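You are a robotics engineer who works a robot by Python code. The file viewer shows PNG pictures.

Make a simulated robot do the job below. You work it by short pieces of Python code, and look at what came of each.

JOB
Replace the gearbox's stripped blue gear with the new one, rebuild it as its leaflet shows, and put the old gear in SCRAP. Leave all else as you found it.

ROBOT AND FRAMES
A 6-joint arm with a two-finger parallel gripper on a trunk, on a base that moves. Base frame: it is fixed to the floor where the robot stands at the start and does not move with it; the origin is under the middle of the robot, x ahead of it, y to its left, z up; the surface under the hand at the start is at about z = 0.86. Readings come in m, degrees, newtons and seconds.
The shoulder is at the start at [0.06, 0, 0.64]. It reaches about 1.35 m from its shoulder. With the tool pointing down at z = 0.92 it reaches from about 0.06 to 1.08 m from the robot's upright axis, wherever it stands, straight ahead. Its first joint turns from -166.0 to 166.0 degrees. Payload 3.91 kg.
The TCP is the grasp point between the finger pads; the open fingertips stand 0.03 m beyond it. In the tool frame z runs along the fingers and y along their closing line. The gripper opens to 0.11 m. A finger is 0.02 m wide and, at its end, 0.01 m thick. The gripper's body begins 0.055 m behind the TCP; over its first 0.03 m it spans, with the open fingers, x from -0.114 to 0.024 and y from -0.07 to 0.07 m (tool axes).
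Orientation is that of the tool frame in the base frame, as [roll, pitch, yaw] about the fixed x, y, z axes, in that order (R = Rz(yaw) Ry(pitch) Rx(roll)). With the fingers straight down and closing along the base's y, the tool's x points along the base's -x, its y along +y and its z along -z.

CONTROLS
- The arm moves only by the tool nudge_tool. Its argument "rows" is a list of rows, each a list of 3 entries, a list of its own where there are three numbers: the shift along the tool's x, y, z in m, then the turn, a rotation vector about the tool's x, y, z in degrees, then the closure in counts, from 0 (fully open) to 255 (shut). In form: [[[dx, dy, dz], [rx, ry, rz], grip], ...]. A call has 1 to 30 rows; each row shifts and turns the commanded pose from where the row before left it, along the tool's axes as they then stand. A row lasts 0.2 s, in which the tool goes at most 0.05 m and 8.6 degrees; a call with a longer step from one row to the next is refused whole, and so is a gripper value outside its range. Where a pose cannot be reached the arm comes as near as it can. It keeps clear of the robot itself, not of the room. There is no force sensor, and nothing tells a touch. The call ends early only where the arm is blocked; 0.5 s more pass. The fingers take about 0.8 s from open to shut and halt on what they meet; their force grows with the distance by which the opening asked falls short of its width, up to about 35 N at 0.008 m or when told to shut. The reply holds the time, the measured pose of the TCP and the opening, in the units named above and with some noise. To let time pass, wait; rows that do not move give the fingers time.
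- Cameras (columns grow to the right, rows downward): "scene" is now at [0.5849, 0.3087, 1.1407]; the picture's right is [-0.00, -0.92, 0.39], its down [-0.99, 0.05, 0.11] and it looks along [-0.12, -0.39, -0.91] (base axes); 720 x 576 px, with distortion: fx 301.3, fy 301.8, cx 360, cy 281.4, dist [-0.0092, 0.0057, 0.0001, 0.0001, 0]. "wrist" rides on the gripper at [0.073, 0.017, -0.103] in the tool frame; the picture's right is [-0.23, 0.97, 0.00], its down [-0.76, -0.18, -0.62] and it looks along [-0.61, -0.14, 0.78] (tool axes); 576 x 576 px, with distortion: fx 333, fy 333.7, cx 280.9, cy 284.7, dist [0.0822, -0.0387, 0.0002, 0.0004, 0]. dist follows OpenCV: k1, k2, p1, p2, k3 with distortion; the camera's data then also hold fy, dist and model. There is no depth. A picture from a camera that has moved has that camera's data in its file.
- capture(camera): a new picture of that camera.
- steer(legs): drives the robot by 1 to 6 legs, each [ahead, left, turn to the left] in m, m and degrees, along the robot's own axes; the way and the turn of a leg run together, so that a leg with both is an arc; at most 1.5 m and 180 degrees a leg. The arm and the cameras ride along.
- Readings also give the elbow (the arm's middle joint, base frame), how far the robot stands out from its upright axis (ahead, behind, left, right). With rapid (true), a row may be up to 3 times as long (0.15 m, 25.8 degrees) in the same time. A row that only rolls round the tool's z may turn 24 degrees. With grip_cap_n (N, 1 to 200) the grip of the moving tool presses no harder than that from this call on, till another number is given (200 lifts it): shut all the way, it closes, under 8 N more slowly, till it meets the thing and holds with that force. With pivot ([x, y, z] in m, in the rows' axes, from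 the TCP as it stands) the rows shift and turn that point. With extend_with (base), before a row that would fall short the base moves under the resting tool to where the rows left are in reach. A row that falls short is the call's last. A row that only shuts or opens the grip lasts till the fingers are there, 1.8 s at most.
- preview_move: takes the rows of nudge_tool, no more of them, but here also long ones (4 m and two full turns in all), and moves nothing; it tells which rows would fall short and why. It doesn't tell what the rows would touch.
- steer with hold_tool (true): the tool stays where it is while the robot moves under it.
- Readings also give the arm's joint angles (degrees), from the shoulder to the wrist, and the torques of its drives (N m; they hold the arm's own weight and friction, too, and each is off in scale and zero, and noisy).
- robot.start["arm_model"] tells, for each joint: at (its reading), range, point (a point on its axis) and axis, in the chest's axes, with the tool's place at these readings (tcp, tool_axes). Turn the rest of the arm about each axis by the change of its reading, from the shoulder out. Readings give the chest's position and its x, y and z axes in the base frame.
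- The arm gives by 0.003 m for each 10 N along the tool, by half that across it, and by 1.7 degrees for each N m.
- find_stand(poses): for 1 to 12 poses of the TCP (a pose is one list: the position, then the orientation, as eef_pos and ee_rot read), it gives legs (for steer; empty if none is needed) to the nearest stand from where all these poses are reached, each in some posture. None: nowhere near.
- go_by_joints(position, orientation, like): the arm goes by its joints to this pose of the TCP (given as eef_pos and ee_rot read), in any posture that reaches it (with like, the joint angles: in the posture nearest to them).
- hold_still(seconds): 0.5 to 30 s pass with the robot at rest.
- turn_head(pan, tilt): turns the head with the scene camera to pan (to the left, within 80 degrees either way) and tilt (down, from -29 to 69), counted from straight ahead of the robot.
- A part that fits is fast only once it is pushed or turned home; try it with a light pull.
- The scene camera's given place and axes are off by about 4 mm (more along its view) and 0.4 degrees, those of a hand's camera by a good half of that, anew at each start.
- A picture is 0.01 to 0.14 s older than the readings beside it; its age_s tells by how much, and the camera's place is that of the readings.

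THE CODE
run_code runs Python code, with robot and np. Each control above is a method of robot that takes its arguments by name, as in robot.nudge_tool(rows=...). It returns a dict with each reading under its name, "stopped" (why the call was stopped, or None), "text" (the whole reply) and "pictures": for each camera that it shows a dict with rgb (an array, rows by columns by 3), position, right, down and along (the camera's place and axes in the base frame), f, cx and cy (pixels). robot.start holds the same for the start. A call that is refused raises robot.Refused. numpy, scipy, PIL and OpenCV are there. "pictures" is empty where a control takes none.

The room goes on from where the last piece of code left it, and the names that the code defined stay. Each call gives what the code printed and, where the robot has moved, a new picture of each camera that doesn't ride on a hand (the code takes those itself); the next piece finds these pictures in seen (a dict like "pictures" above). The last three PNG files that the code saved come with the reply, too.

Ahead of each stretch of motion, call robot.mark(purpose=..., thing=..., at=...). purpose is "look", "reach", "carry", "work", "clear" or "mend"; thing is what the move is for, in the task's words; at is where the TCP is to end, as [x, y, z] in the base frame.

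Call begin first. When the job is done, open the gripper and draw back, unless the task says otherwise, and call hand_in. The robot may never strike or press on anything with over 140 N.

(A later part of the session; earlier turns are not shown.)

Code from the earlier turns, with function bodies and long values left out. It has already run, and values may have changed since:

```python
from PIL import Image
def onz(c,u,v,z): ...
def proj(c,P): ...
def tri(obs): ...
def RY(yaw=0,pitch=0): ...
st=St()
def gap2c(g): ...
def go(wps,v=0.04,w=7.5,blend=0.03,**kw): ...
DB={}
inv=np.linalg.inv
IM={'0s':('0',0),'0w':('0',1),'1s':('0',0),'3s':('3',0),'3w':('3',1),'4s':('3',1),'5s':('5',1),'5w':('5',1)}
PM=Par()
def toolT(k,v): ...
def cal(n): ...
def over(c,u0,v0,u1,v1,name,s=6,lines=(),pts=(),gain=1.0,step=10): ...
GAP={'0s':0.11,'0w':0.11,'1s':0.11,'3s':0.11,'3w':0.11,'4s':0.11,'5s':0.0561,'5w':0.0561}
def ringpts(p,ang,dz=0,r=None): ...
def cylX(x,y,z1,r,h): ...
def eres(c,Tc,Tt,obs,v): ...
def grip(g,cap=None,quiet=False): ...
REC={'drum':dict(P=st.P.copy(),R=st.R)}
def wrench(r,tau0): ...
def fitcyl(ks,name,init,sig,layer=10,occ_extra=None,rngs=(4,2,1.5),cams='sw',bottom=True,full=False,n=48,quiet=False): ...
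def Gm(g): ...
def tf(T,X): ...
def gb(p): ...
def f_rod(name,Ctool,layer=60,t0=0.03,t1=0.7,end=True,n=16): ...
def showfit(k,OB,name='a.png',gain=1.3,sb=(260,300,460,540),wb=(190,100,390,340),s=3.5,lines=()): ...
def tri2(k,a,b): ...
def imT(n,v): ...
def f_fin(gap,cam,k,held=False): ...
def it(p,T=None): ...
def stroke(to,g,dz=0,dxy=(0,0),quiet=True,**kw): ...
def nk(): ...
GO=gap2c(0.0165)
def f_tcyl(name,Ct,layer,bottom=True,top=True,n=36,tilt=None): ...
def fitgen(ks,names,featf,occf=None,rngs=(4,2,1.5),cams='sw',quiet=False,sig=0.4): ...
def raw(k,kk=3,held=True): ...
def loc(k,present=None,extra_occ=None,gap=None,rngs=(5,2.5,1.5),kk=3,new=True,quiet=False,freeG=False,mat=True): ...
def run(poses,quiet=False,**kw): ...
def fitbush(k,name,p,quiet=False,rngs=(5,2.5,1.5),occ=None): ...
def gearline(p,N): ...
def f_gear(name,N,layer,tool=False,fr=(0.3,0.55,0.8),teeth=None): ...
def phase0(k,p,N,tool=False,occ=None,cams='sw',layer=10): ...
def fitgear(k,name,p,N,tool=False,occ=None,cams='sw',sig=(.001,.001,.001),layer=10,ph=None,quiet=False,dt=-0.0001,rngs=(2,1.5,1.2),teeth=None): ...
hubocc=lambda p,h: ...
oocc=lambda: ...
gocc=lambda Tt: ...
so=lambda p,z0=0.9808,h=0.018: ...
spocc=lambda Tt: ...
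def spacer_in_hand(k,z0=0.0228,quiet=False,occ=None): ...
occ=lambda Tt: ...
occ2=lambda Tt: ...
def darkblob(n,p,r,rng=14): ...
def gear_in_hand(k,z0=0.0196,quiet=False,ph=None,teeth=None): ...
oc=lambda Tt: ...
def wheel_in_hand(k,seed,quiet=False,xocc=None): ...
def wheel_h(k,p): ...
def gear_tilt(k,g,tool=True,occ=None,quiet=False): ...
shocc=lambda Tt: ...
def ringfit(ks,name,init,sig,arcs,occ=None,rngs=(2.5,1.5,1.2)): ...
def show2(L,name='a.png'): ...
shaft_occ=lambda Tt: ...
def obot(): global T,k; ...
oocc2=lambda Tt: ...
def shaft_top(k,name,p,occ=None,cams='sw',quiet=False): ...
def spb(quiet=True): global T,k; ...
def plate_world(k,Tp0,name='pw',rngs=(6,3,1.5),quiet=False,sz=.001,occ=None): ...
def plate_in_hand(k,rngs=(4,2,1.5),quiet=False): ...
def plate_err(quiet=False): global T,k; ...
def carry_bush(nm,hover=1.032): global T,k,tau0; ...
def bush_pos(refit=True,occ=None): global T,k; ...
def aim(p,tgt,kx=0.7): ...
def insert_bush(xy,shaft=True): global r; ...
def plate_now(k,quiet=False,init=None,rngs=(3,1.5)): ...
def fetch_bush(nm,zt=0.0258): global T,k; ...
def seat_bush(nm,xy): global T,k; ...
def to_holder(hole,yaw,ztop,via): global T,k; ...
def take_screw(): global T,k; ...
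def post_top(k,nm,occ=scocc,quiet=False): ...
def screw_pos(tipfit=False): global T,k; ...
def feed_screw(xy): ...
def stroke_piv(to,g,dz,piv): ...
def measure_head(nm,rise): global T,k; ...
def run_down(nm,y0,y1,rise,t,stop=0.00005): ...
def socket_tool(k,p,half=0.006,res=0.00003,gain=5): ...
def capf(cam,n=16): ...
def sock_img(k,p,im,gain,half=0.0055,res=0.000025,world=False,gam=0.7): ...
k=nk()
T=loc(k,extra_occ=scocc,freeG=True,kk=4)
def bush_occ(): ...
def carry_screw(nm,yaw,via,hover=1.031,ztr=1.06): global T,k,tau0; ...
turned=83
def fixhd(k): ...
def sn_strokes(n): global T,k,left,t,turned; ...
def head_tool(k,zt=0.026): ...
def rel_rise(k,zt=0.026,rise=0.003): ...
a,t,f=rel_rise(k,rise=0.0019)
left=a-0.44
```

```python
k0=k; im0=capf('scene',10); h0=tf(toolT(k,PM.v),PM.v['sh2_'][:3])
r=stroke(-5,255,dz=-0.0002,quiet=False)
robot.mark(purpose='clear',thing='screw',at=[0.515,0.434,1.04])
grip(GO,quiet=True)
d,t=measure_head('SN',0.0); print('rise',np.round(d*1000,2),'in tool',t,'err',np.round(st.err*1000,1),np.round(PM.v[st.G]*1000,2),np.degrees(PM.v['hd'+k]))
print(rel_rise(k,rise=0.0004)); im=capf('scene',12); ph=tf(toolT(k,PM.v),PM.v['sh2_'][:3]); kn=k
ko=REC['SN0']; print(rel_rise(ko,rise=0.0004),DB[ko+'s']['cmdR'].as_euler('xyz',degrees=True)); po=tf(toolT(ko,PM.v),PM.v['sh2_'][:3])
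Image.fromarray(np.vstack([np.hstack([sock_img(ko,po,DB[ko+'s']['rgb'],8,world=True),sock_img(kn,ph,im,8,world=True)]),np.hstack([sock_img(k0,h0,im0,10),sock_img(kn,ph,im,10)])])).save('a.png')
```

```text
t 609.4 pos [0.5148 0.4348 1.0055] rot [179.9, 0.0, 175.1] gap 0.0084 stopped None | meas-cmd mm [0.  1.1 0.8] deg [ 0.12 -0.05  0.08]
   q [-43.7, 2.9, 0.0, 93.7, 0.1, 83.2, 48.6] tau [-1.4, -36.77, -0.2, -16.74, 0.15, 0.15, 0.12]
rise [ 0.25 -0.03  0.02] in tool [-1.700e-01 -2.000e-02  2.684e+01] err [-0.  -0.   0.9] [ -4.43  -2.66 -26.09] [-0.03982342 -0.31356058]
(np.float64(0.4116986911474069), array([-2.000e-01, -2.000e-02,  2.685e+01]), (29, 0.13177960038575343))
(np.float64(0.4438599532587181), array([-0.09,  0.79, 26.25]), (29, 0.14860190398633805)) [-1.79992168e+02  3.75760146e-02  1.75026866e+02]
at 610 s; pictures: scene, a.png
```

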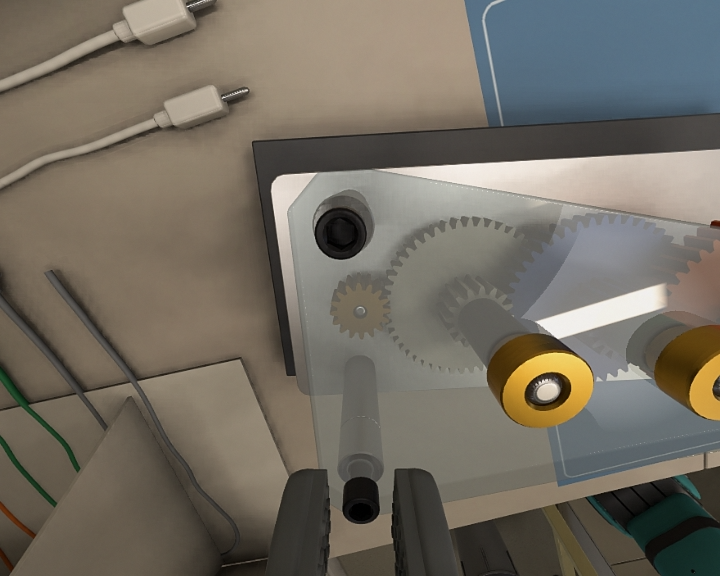

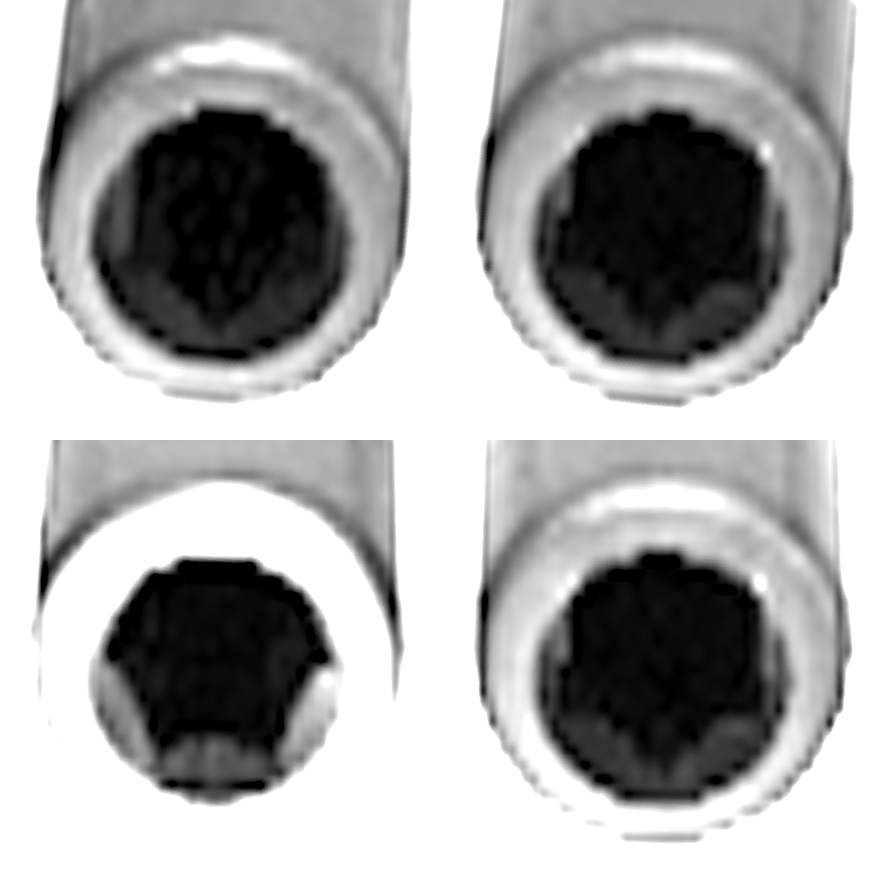

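```python
st.screws.append('SN'); st.loose=bush_occ()
print(REC['drumHold'] if not isinstance(REC['drumHold'],dict) else {a:(b if a!='R' else None) for a,b in REC['drumHold'].items()}); print(np.round(PM.v['drumT']*1000,2),np.round(PM.v['rod']*1000,2),np.round(PM.v['HA']*1000,2),np.round(PM.v['HA2']*1000,2))
t=np.array([0.6523,-0.1242,0.9496]); q=st.P.copy()
robot.mark(purpose='reach',thing='red drum',at=[float(t[0]),float(t[1]),0.9589])
wp=[(q+[0,0,0.014],None,None),([q[0]+0.002,q[1]-0.004,1.04],None,None),([0.55,0.31,1.05],RY(-12),None),([0.62,0.03,1.05],RY(-80),gap2c(0.046)),([t[0],t[1],1.035],RY(-90),None),([t[0],t[1],0.992],None,None)]
r=go(wp,v=[0.015,0.03,0.045,0.048,0.04,0.018],w=8.3,blend=[0,0.012,0.04,0.04,0.015],quiet=True); st.yaw=-90
k=nk(); T=raw(k,held=False); print(np.degrees(PM.v['hd'+k]))
OB=fitcyl([k],'dr',[*t,0.01588,0.0148],[.003,.003,.002,.0001,.0003],rngs=(8,4,2,1.5),bottom=False,full=True); print(it(PM.v['dr']))
showfit(k,OB,'a.png',sb=(260,336,460,576),wb=(190,90,390,330),s=3.5)
```

```text
{'P': array([ 0.65128296, -0.12334618,  0.95877432]), 'R': None}
[ 652.28 -124.18  949.56   15.93   15.12] [-1.04  0.28 97.98  4.03  1.98 -4.25] [ 651.36 -121.88  877.55    4.61    0.  ] [ 651.5  -121.79  877.36    4.63    0.  ]
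[0.02558585 0.07671532]
dr ['219'] [ 652.43 -123.33  950.3    15.85   14.8 ] sd [0.03 0.05 0.05 0.03 0.3 ] n 85 med 0.23
[ 0.15  0.11 42.45]
at 615 s; pictures: scene, a.png
```

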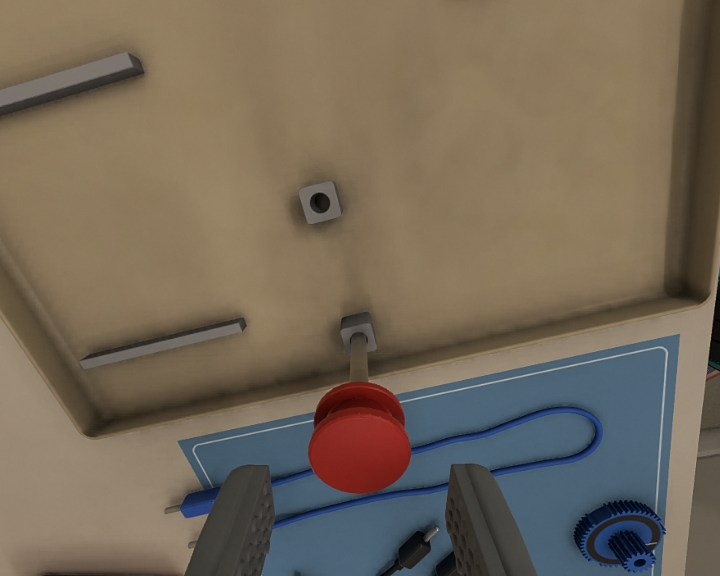

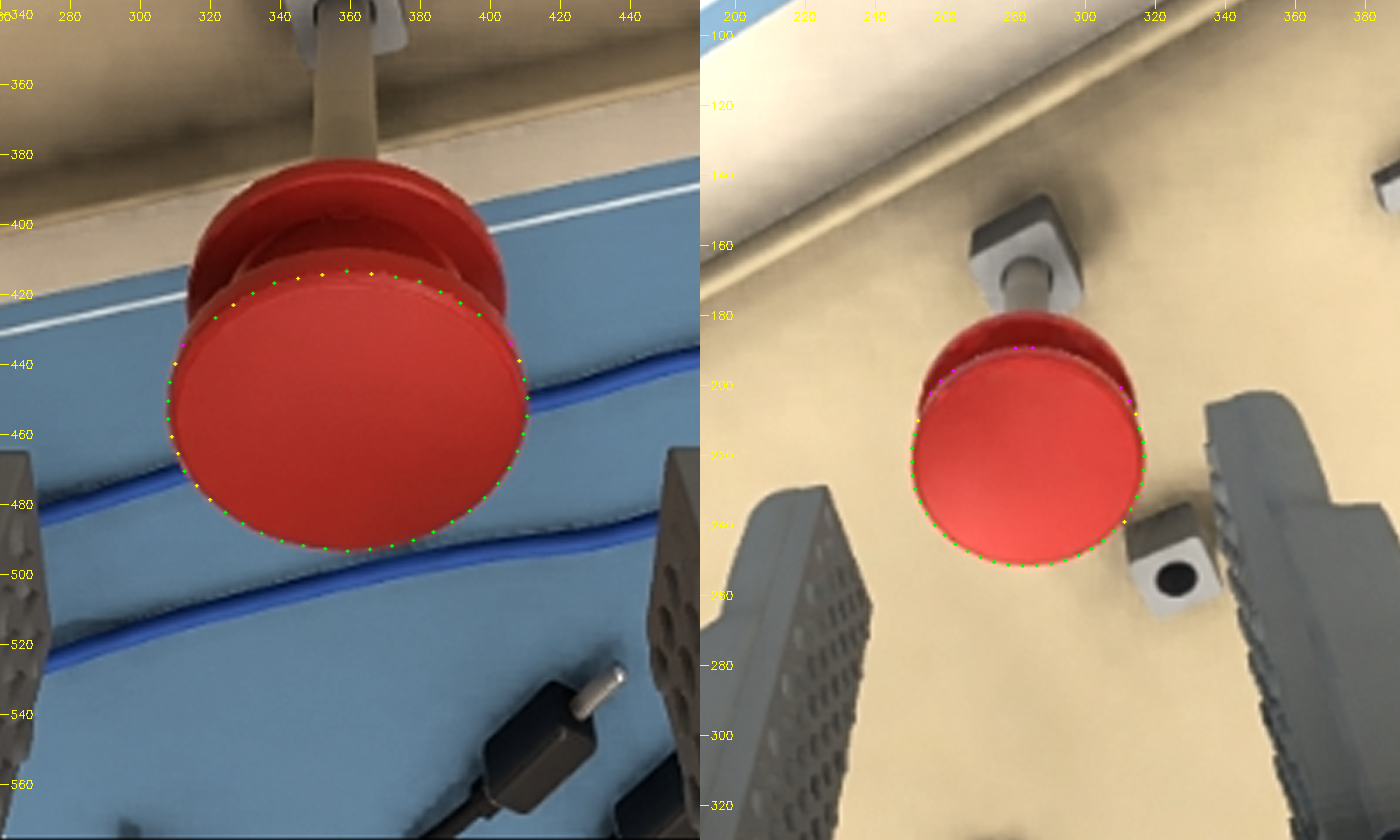

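```python
dr=PM.v['dr'][:3].copy(); d=dr+[-0.0003,0,0]-tf(T,[0,0,0.0102])
go([(st.P+d*[1,1,.4],None,None),(st.P+d,None,gap2c(0.040))],v=0.012,blend=0,quiet=True)
k=nk(); T=raw(k,held=True)
def drum_in_hand(k,z0=0.010,quiet=False):
    PM.add('dh',[0,0,z0,0.01588,0.0148],[.002,.002,.002,.0001,.0003])
    return fitgen([k],['dh'],lambda C,Tt,c: f_tcyl('dh',tf(inv(Tt),C),70,n=60),rngs=(8,4,2,1.5),quiet=quiet)
OB=drum_in_hand(k)
def rod_in_hand(k,quiet=False,t0=0.03,t1=0.6,seed=None,end=True,xocc=None):
    h=PM.v['dh']; s=[h[0],h[1],h[2]+0.0887,0.004,0,0] if seed is None else seed
    PM.add('rod',s,[.003,.003,.001,.0001,.03,.03])
    occ=lambda Tt:[(tf(Tt,cylX(h[0],h[1],h[2]+0.017,0.0165,0.018)),70)]+(xocc(Tt) if xocc else [])
    return fitgen([k],['rod'],lambda C,Tt,c: f_rod('rod',tf(inv(Tt),C),t0=t0,t1=t1,end=end,n=20),occ,rngs=(6,3,1.5),quiet=quiet)
OB2=rod_in_hand(k,t0=0.22,end=False)
for n in OB: OB[n]=OB[n]+OB2[n]
showfit(k,OB,'a.png',sb=(260,336,460,576),wb=(190,110,390,350),s=3.5)
```

```text
dh ['220'] [-0.21  0.02 10.5  15.86 14.8 ] sd [0.03 0.02 0.09 0.03 0.13] n 82 med 0.09
rod ['220'] [-0.64  0.45 99.2   3.95  2.01 -6.54] sd [ 0.79  0.11  1.    0.03 23.76  2.57] n 49 med 0.15
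at 617 s; pictures: scene, a.png
```

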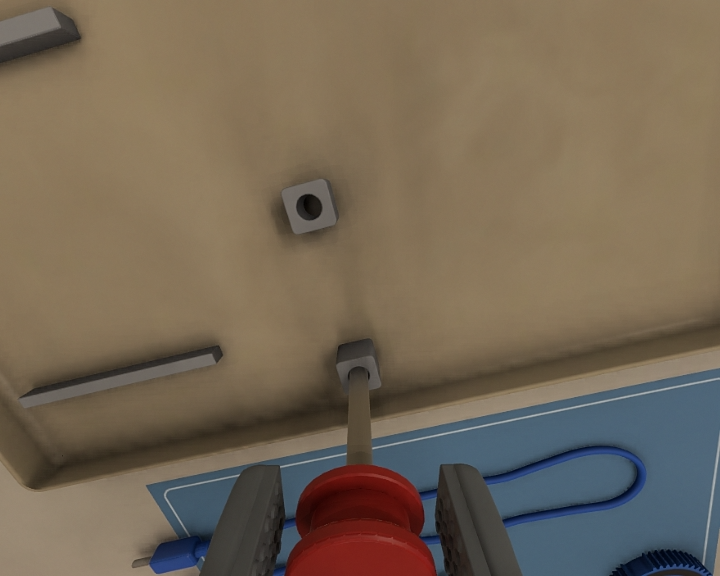

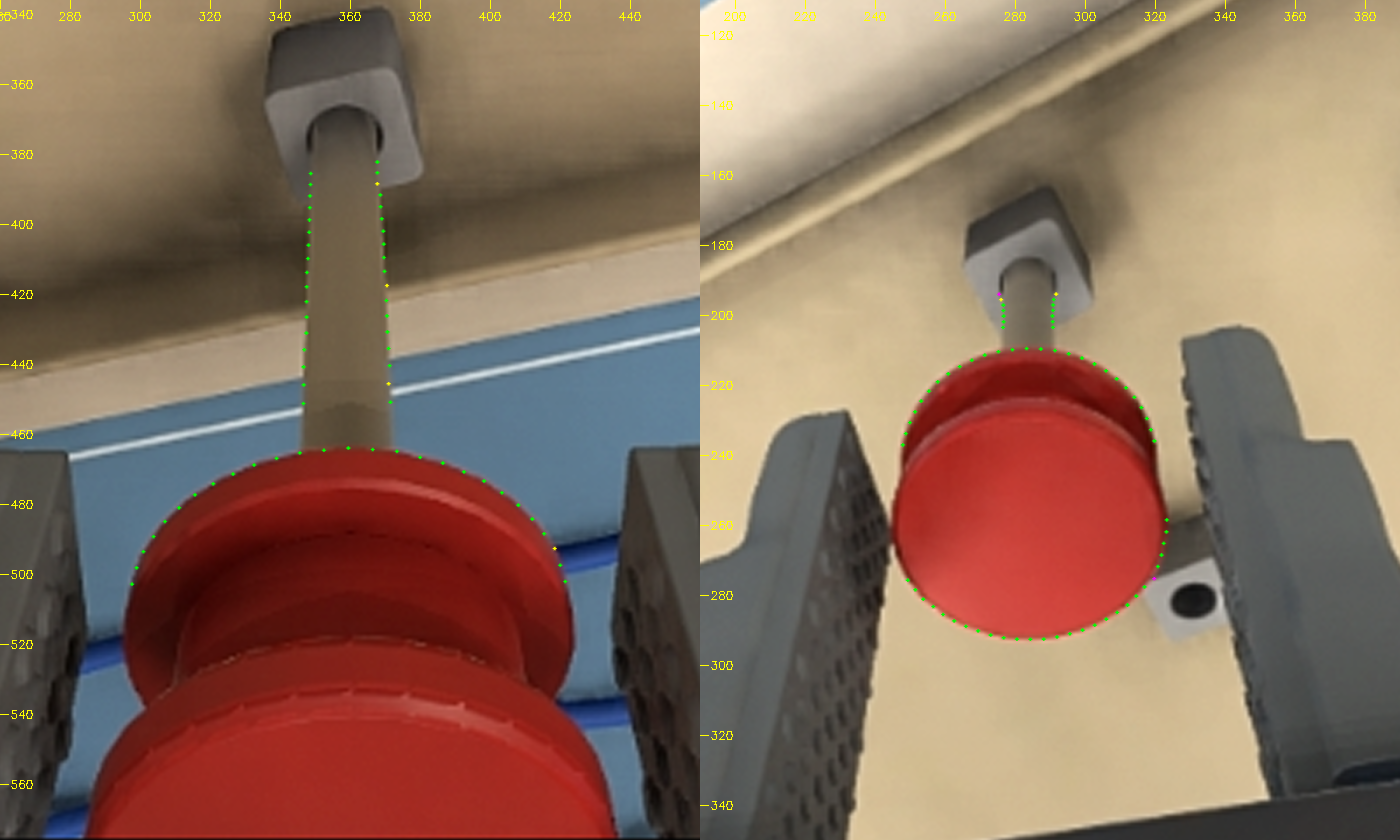

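```python
p=gb(PM.v['B3']); robot.mark(purpose='carry',thing='red drum',at=[float(p[0]),float(p[1]),1.0085])
r=grip(255,cap=200,quiet=True); print('gap',r['finger_gap']); q=st.P.copy(); tau0=r['joint torques']
r=go([(q+[0,0,0.022],None,None),(q+[0,0,0.09],None,None),([0.60,0.08,1.11],None,None),([p[0],p[1]-0.02,1.115],None,None),([p[0],p[1]-0.0005,1.108],None,None),([p[0],p[1]-0.0005,1.093],None,None)],v=[0.008,0.035,0.048,0.045,0.02,0.009],blend=[0,0.03,0.04,0.01,0.006],quiet=True); tau0=r['joint torques']
docc=lambda Tt:[(tf(Tt,cylX(0,0,0.028,0.0168,0.019)),50),(tf(Tt,cylX(0,0,0.101,0.0052,0.075)),50)]
T=loc(nk(),extra_occ=docc,freeG=True,rngs=(6,3,1.5)); k=st.k
OB=drum_in_hand(k); OB2=rod_in_hand(k)
for n in OB: OB[n]=OB[n]+OB2[n]
showfit(k,OB,'a.png',sb=(260,300,460,540),wb=(190,110,390,350),s=3.5)
```

```text
gap 0.0308
221 tool [ 546.31  309.9  1093.16] true-cmd [-0.14 -0.13  0.17] [ 0.21  0.05 -0.03] n 413 med 0.08 bad 0.01 hd [0.05 0.08] fg [-0.09 -0.05] G [ -3.89  -2.3  -25.57]
dh ['221'] [ 0.14 -0.04 10.41 15.86 14.81] sd [0.04 0.04 0.12 0.06 0.2 ] n 58 med 0.1
rod ['221'] [-0.18 -0.11 97.54  3.95  3.07  0.2 ] sd [ 0.07  0.05  0.17  0.03 10.2   1.52] n 74 med 0.13
at 622 s; pictures: scene, a.png
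```

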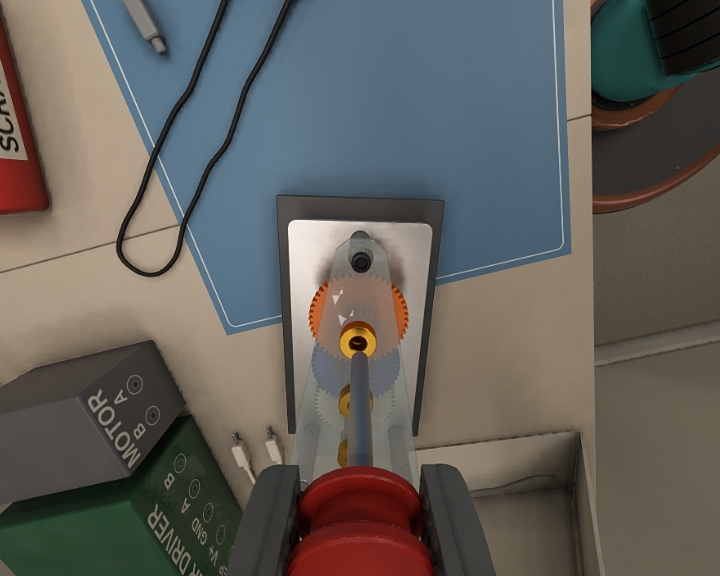

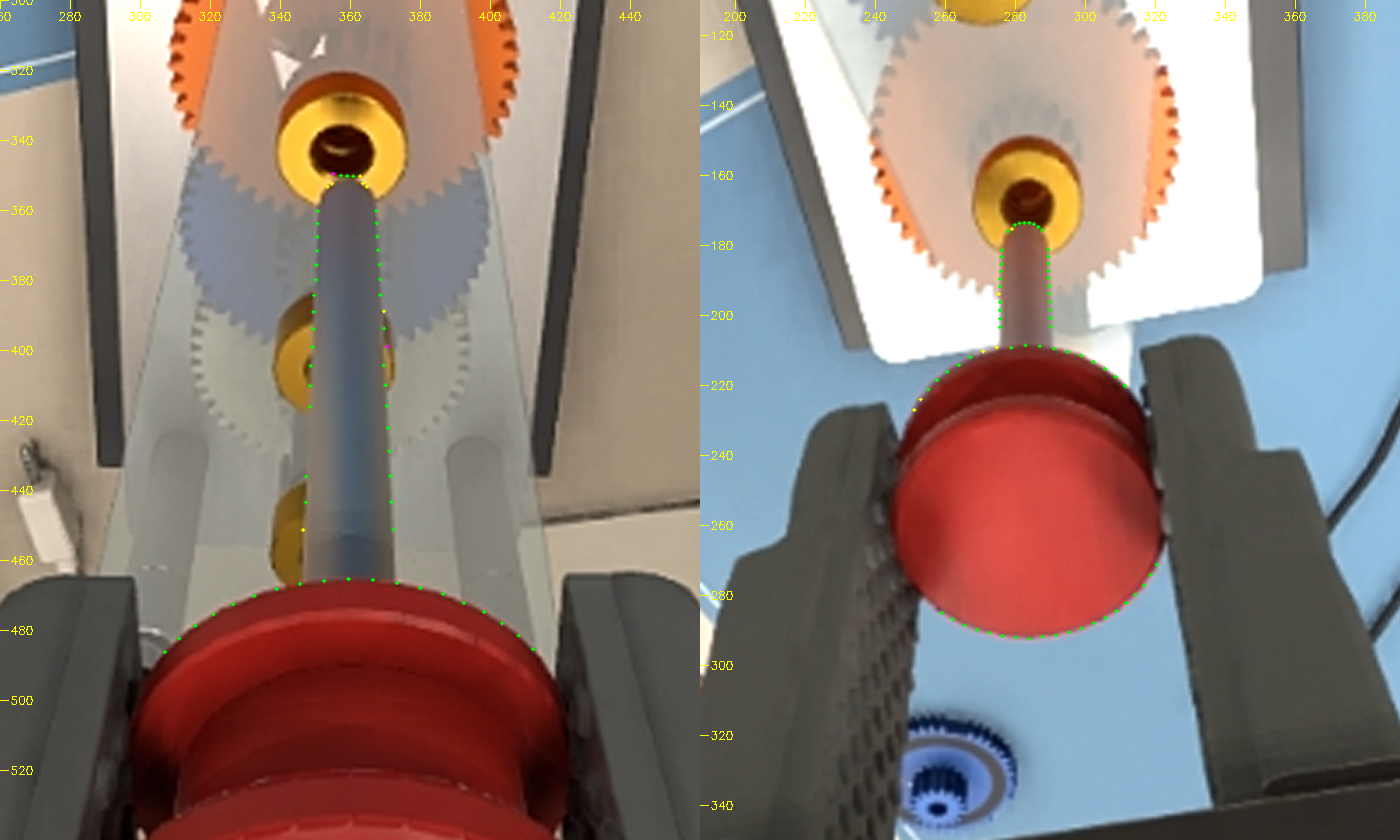

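```python
OBb=fitbush(k,'b',gb(PM.v['B3']),occ=docc); b=PM.v['b'].copy()
oc=lambda Tt: docc(Tt)+bush_occ2()
def bush_occ2(): return [(X,30) for X,l in bush_occ()]+[(cylX(*gb(PM.v['SR'])[:2],0.968,0.0068,0.05),30)]
OBg=fitgear(k,'owh',tf(Gm(PM.v[st.G])@inv(Gm(np.array([-0.00382,-0.00191,-0.0268]))),REC['orange1'][:3]),48,occ=lambda Tt: oc(Tt)+[hubocc([b[0],b[1],0.966],0.0145)],ph=np.radians(-2),sig=(.001,.001,.0001))
ax=tf(Gm(PM.v[st.G])@inv(Gm(np.array([-0.00383,-0.0019,-0.0265]))),[0.5467,0.3112,0.92])
print('axis',np.round(ax*1000,2),'tip',np.round(tf(T,PM.v['rod'][:3])*1000,2),'drum',np.round(tf(T,PM.v['dh'][:3])*1000,2))
for n in OBb: OBb[n]=OBb[n]+OBg[n]
showfit(k,OBb,'a.png',sb=(295,255,425,385),wb=(220,90,350,220),s=5.4)
```

```text
b ['221'] [546.8  311.08 980.74   9.83   7.43] sd [0.04 0.05 0.14 0.03 0.1 ] n 72 med 0.16
owh 221 [546.45 311.43 951.78] phase deg -1.77 (init -2.0 ) dt -0.12 sd [0.02 0.02 0.04 0.03 0.03] (430, 0.14727852988026394)
axis [546.68 310.8  920.  ] tip [546.04 310.05 995.63] drum [ 546.25  310.07 1082.76]
at 622 s; pictures: a.png
```

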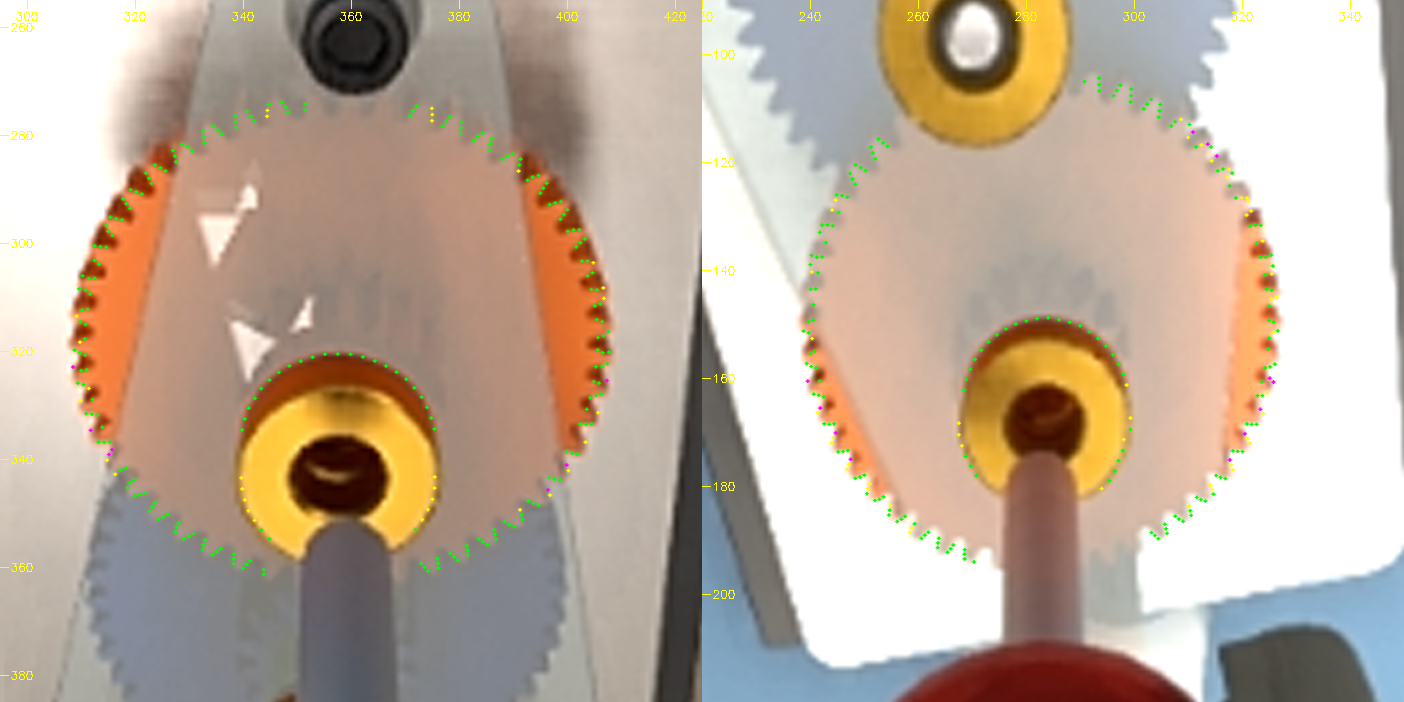

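```python
AX=np.array([0.54668,0.31108]); DH=PM.v['dh'][:3].copy(); TIP=PM.v['rod'][:3]+[0,0,0.0015]
st.emean=np.array([0,0.0003,0.0004])
def drum_pos():
    global k,T
    T=loc(nk(),extra_occ=docc,freeG=True,rngs=(5,2.5,1.5),quiet=True); k=st.k
    PM.add('dh',[*PM.v['dh'][:3],0.01586,0.0148],[.001,.001,.001,.00005,.0001])
    st.OB=fitgen([k],['dh'],lambda C,Tt,c: f_tcyl('dh',tf(inv(Tt),C),70,n=60),rngs=(4,2,1.5),quiet=True); h=PM.v['dh'][:3]
    top=tf(T,h); tip=tf(T,TIP+[0,0,h[2]-DH[2]])
    print(k,'top',np.round(top*1000,2),'tip',np.round(tip*1000,2),'in hand',np.round(h*1000,2),'err',np.round(st.err*1000,2),'G',np.round(PM.v[st.G]*1000,1)); return top,tip
tip=tf(T,TIP); top=tf(T,DH)
def feed(z,v):
    global top,tip
    m=tip*0.6+top*0.4; m[2]=tip[2]
    d=aim(m,[*AX,z],0.5); r=go([(st.P+d*[1,1,.2],None,None),(st.P+d,None,None)],v=v,blend=0,quiet=True); w=wrench(r,tau0); print('F',w[:3]); top,tip=drum_pos()
    return abs(tip[2]-z)<0.0012
ok=feed(0.9835,0.005) and feed(0.9745,0.003) and feed(0.9615,0.004)
print(ok)
```

```text
F [-1.47 -1.94 -0.8 ]
222 top [ 546.85  311.39 1072.08] tip [546.54 311.32 983.45] in hand [ 0.13 -0.03 10.41] err [-0.03  0.4   0.11] G [ -3.8  -2.2 -25.7]
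F [-0.45  0.82 -0.14]
223 top [ 547.    310.98 1064.02] tip [546.79 310.93 975.39] in hand [ 0.13 -0.03 10.41] err [0.1  0.19 1.05] G [ -3.8  -2.2 -25.8]
F [-0.4   0.13  0.41]
224 top [ 547.27  311.16 1049.29] tip [546.97 311.09 960.66] in hand [ 1.300e-01 -1.000e-02  1.041e+01] err [0.49 0.28 0.21] G [ -3.8  -2.2 -25.7]
True
at 626 s; pictures: scene
```

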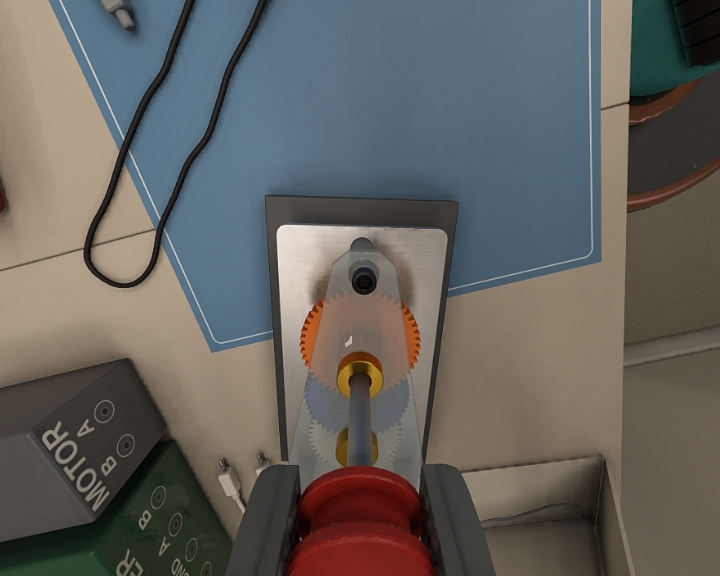

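```python
ok=feed(0.9395,0.007) and feed(0.9245,0.006) and feed(0.9165,0.003)
print(ok)
```

```text
F [-1.51 -0.48 -1.13]
225 top [ 546.86  311.35 1028.63] tip [546.63 311.28 940.  ] in hand [ 0.14 -0.02 10.42] err [0.29 0.47 0.75] G [ -3.9  -2.2 -25.7]
F [-0.42 -0.32 -0.51]
226 top [ 546.93  311.28 1013.08] tip [546.67 311.2  924.45] in hand [ 1.40e-01 -1.00e-02  1.04e+01] err [0.26 0.51 0.69] G [ -3.9  -2.2 -25.6]
F [-0.44 -0.09  0.65]
227 top [ 546.89  311.18 1005.21] tip [546.6  311.11 916.58] in hand [ 0.11 -0.   10.42] err [0.23 0.44 0.74] G [ -3.9  -2.2 -25.5]
True
at 629 s; pictures: scene
```

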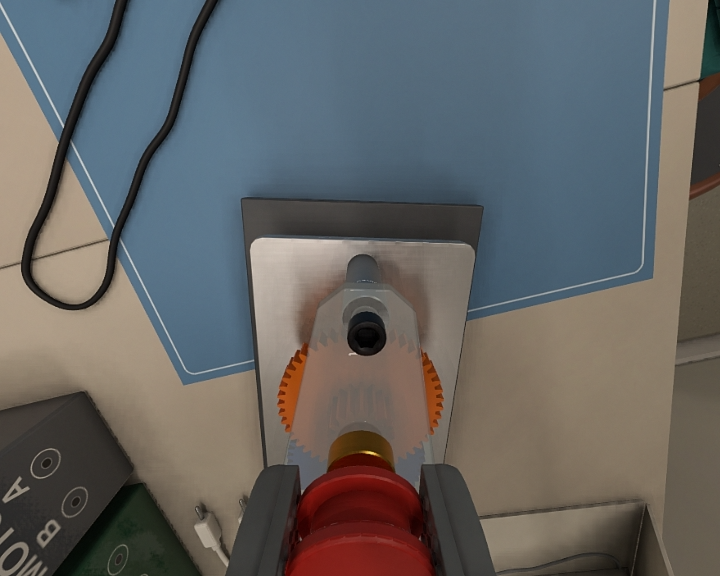

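```python
robot.mark(purpose='work',thing='red drum',at=[0.5467,0.3111,1.0085])
d=aim(top,[*AX,0.99809],0.5)
r=go([(st.P+d,None,None),(st.P+d+[0,0,-0.004],None,None)],v=[0.003,0.002],blend=0,quiet=True); print('F',wrench(r,tau0)[:3]); top,tip=drum_pos()
showfit(k,st.OB,'a.png',sb=(260,336,460,576),wb=(190,110,390,350),s=3.5)
```

```text
F [ 1.92  0.45 -9.29]
228 top [546.5  310.81 998.05] tip [546.5  310.95 909.42] in hand [ 0.1  -0.03 10.44] err [-0.06  0.05  4.69] G [ -3.9  -2.2 -26. ]
at 630 s; pictures: scene, a.png
```

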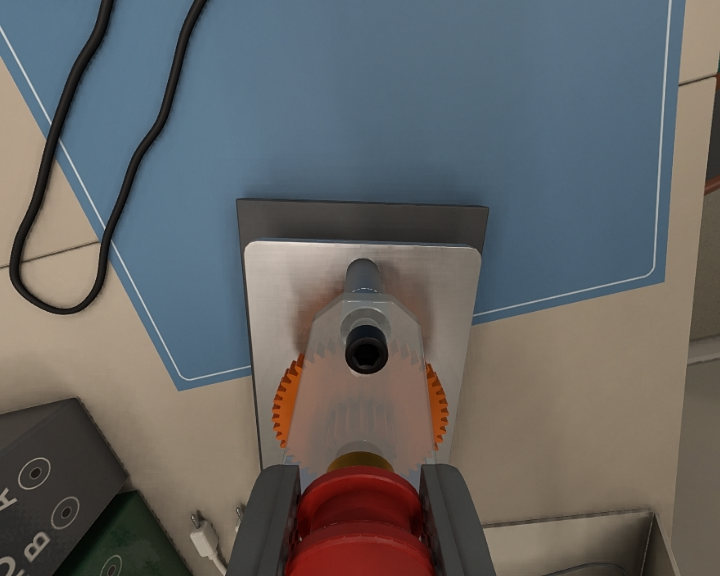

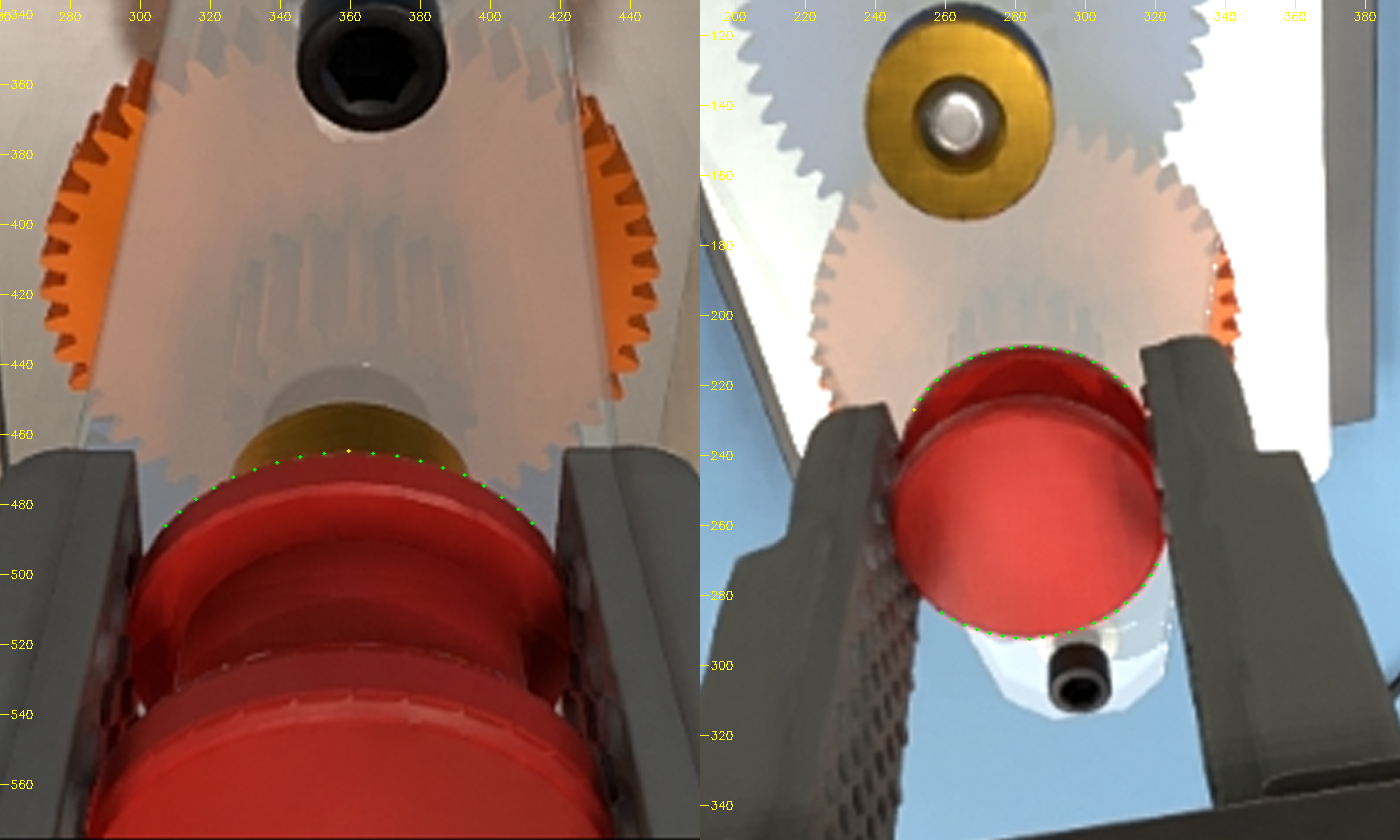

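```python
robot.mark(purpose='clear',thing='red drum',at=[0.5467,0.3111,1.05])
run([(st.P+[0,0,0.0039],st.R,255),(st.P+[0,0,0.0039],st.R,gap2c(0.044))],quiet=True)
top,tip=drum_pos(); print('was',np.round(gb(REC['Borig']['drum'])*1000,2))
c=[]; bp=np.array([0.82,0.20,0.90])
for n in DB:
    if n in IM:
        uv=proj(cal(n),bp)[0]; H,W=DB[n]['rgb'].shape[:2]
        if 50<uv[0]<W-50 and 40<uv[1]<(H-40 if n[-1]=='s' else 310): c.append((n,np.round(uv).astype(int).tolist(),round(float(np.linalg.norm(np.array(DB[n]['position'])-bp)),3)))
print(c)
```

```text
229 top [546.39 310.96 998.11] tip [545.42 310.82 909.48] in hand [0.35 0.87 9.95] err [-1.07 -0.03  0.37] G [ -3.9  -2.2 -26. ]
was [546.58 310.88 998.09]
[('3s', [506, 109], 0.444)]
at 631 s; pictures: scene
```

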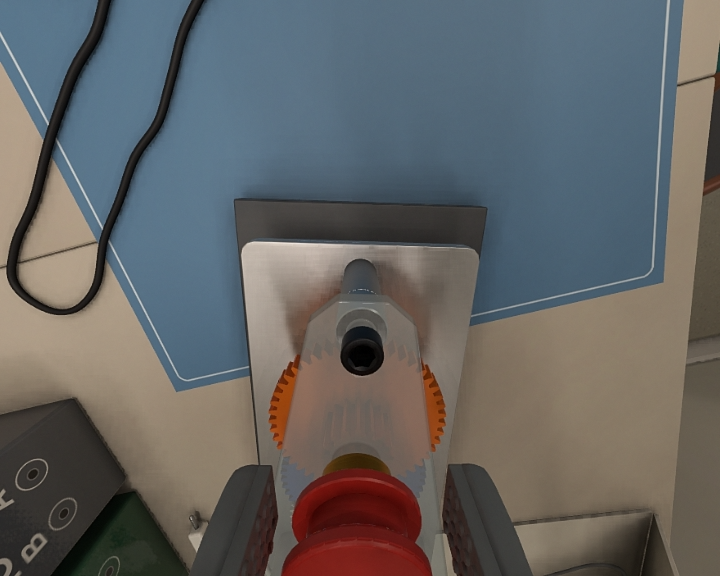

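```python
over(cal('3s'),400,0,640,220,'a.png',4,gain=1.2,step=20)
over(cal('94s'),60,390,320,576,'b.png',4,gain=1.2,step=20)
over(cal('174s'),40,470,320,576,'c.png',4,gain=1.2,step=20)
```

```text
at 631 s; pictures: a.png, b.png, c.png
```

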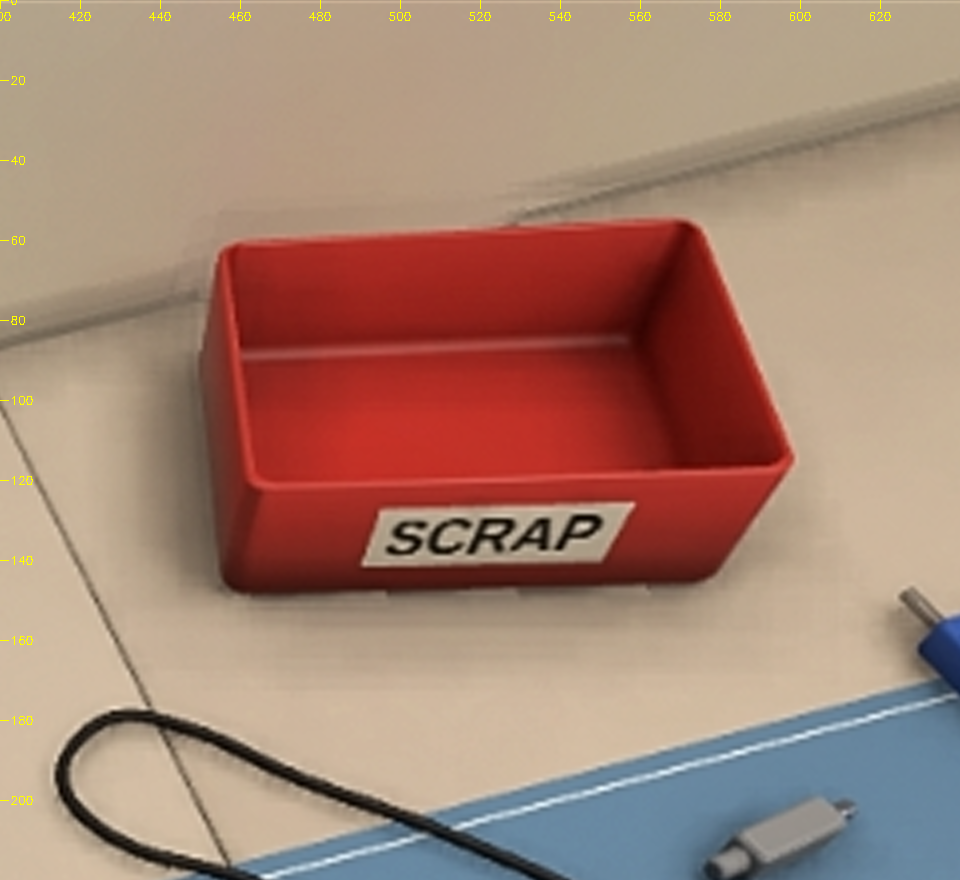

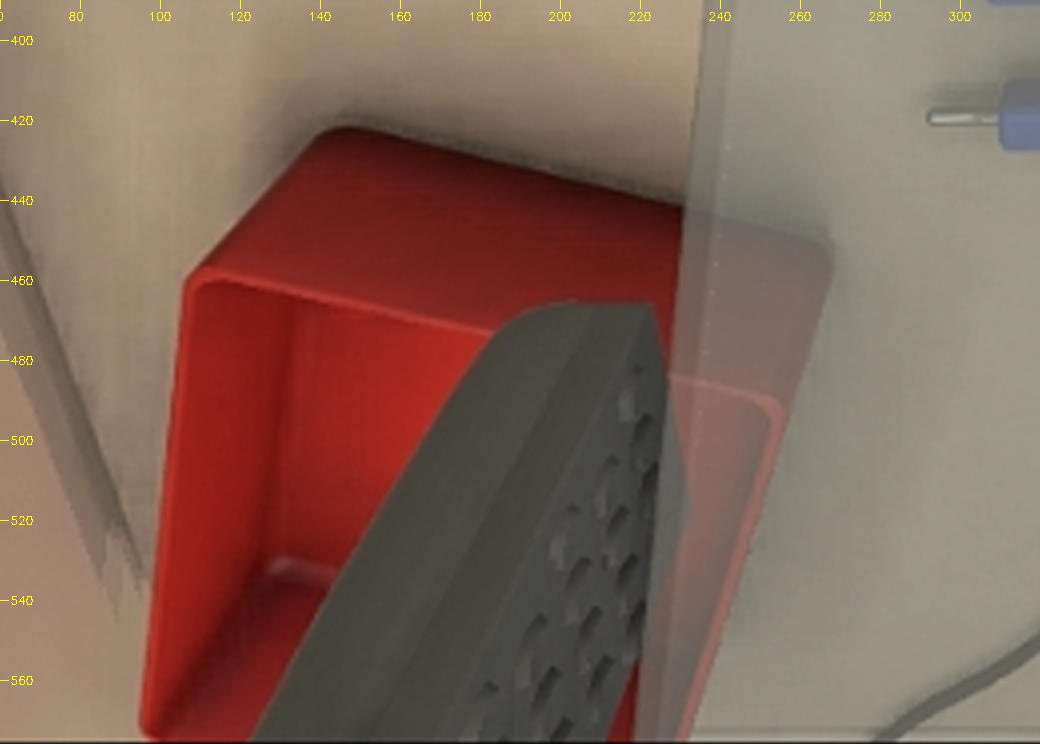

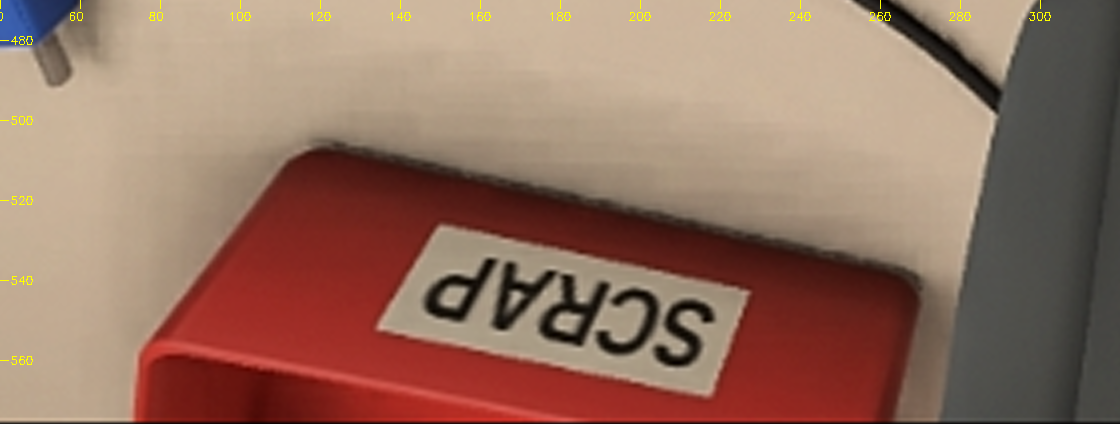

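```python
A=tri([(cal('3s'),597.5,115.5),(cal('94s'),255,491),(cal('174s'),76,558)]); B=tri([(cal('3s'),573,55.5),(cal('94s'),108,458)]); C=tri([(cal('3s'),456,62),(cal('94s'),96,573)])
print(A,B,C); zr=A[0][2]
for uv in [(597.5,115.5),(573,55.5),(456,62),(463,122)]: print(np.round(onz(cal('3s'),*uv,zr),4))
print('foot',[np.round(onz(cal('3s'),*uv,0.857),4) for uv in [(457,147),(577,144)]])
print('wall',[np.round(onz(cal('3s'),*uv,0.857),4) for uv in [(400,86),(450,74),(530,54),(640,26)]], np.round(onz(cal('94s'),95,535,0.857),4))
print('floor edge',tri([(cal('3s'),462,89),(cal('94s'),130,532)]))
```

```text
(array([0.79729363, 0.10533346, 0.89885877]), [0.0007, 0.0012, 0.0005]) (array([0.91193448, 0.09766528, 0.89845455]), [0.0001, 0.0001]) (array([0.92238434, 0.24215088, 0.89735806]), [0.0002, 0.0002])
[0.7983 0.1051 0.8989]
[0.911  0.0981 0.8989]
[0.9202 0.2428 0.8989]
[0.8045 0.251  0.8989]
foot [array([0.812 , 0.2483, 0.857 ]), array([0.8027, 0.1028, 0.857 ])]
wall [array([0.9466, 0.3132, 0.857 ]), array([0.9649, 0.2371, 0.857 ]), array([0.9962, 0.1133, 0.857 ]), array([ 1.0394, -0.0589,  0.857 ])] [0.9559 0.2658 0.857 ]
floor edge (array([0.91168596, 0.2298762 , 0.86868732]), [0.0011, 0.0011])
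at 631 s; pictures: none, as the robot has not moved
```

```python
q=st.P.copy(); t=REC['oldSpot']['top']
robot.mark(purpose='reach',thing='old blue gear',at=[float(t[0]),float(t[1]),float(t[2]+0.02)])
r=go([(q+[0,0,0.015],None,None),(q+[0,0,0.045],None,None),([t[0]+0.04,0.17,1.04],RY(-90),gap2c(0.033)),([t[0],t[1],0.96],None,None),([t[0],t[1],t[2]+0.02+0.014],None,None)],v=[0.015,0.03,0.045,0.04,0.02],blend=[0,0.012,0.04,0.015],quiet=True)
T=loc(nk(),rngs=(6,3,1.5),extra_occ=gocc,quiet=True); k=st.k
OB=gear_in_hand(k,z0=0.034)
d=tf(T,PM.v['hp'][:3])-tf(T,[0,0,0.020]); assert np.linalg.norm(d[:2])<0.003 and abs(d[2]+0.014)<0.003
go([(st.P+d*[.8,.8,.4],None,None),(st.P+d*[.8,.8,1],None,gap2c(0.029))],v=0.009,blend=0,quiet=True)
k=nk(); T=raw(k); OB=gear_in_hand(k,z0=0.020)
```

```text
hp 230 [3.000e-02 5.100e-01 3.413e+01] phase deg 1.72 (init 1.86 ) dt -0.07 sd [0.02 0.02 0.02 0.08 0.03] (162, 0.10099350312556671)
hw 230 [ 0.09  0.56 48.15] phase deg 1.72 (init 1.72 ) dt -0.07 sd [0.02 0.01 0.02 0.02 0.02] (324, 0.12810872942035925)
hp 231 [-0.4  -0.24 19.01] phase deg 1.63 (init 2.17 ) dt -0.07 sd [0.02 0.01 0.02 0.07 0.02] (179, 0.13858899540368969)
hw 231 [-0.36 -0.16 33.04] phase deg 1.67 (init 1.63 ) dt -0.09 sd [0.02 0.01 0.02 0.02 0.02] (271, 0.16638480940626377)
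at 636 s; pictures: scene
```

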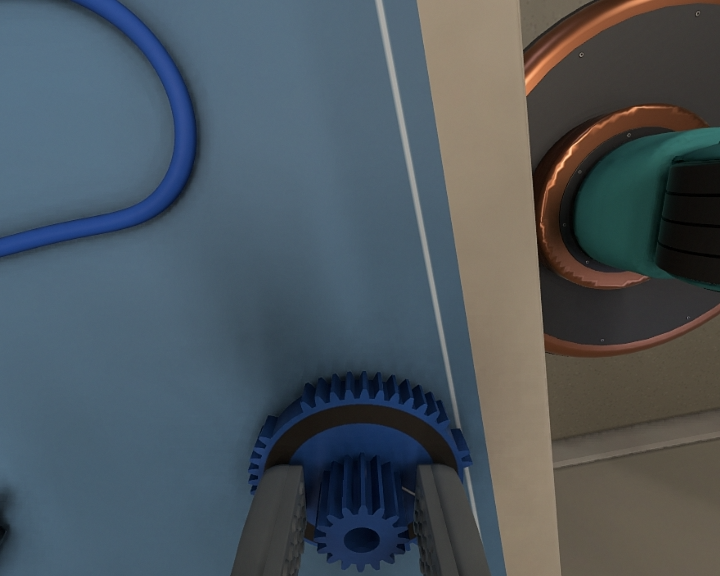

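```python
B=np.array([0.858,0.174]); robot.mark(purpose='carry',thing='old blue gear',at=[0.858,0.174,0.902])
r=grip(255,cap=25,quiet=True); print('gap',r['finger_gap']); q=st.P.copy()
r=go([(q+[0,0,0.025],None,None),(q+[0.03,0.008,0.095],None,None),([B[0]-0.03,B[1]-0.008,1.0],RY(-93),None),([B[0],B[1],0.975],None,None),([B[0],B[1],0.95],None,None)],v=[0.02,0.04,0.048,0.03,0.015],blend=[0.012,0.03,0.025,0.01]); st.yaw=-93; tau0=r['joint torques']
k=nk(); T=raw(k); Image.fromarray(DB[k+'w']['rgb']).save('w.png')
```

```text
gap 0.0179
t 641.0 pos [0.8573 0.1742 0.9514] rot [180.0, 0.1, 87.2] gap 0.0179 stopped None | meas-cmd mm [-0.7  0.2  1.4] deg [-0.08 -0.04  0.18]
   q [-12.4, 21.7, 0.0, 74.4, -0.2, 83.6, 105.3] tau [-1.0, -60.47, -0.34, -18.06, 0.12, -0.19, 0.0]
at 641 s; pictures: scene, w.png
```

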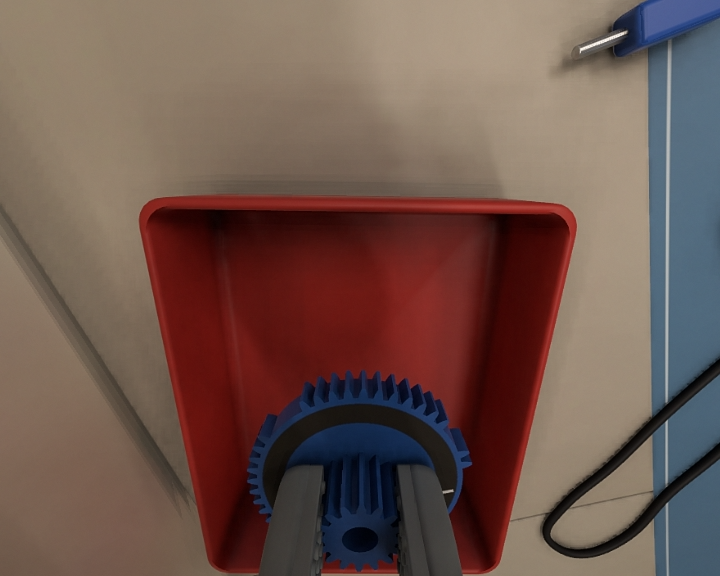

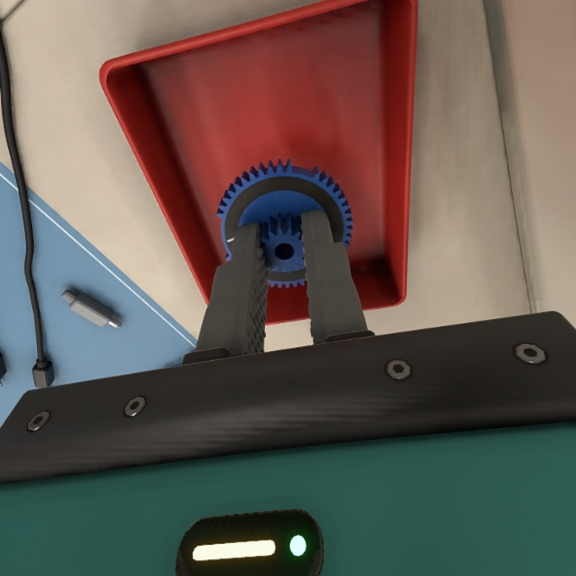

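```python
print(tri2(k,(143,203),(405,302)),tri2(k,(497,570),(103,68)))
z=st.P[2]+(0.9015-T[2,3])
r=go([([B[0],B[1],z+0.008],None,None),([B[0],B[1],z],None,None)],v=[0.016,0.004],blend=0); print('F',wrench(r,tau0)[:3])
k=nk(); T=raw(k); print(np.round(st.err*1000,2))
```

```text
(array([0.91273521, 0.09629852, 0.89743727]), [0.0004, 0.0004]) (array([0.80579243, 0.2495269 , 0.89776255]), [0.0014, 0.0014])
t 642.3 pos [0.8586 0.1739 0.9044] rot [179.9, 0.1, 87.2] gap 0.0179 stopped None | meas-cmd mm [ 0.6 -0.1  4.1] deg [-0.09 -0.14  0.18]
   q [-12.4, 22.1, 0.0, 78.9, -0.2, 78.7, 105.3] tau [-1.94, -55.07, -0.46, -16.76, 0.23, -0.34, 0.03]
F [ 4.14  2.09 -3.92]
[-0.28  0.43  4.  ]
at 642 s; pictures: scene
```

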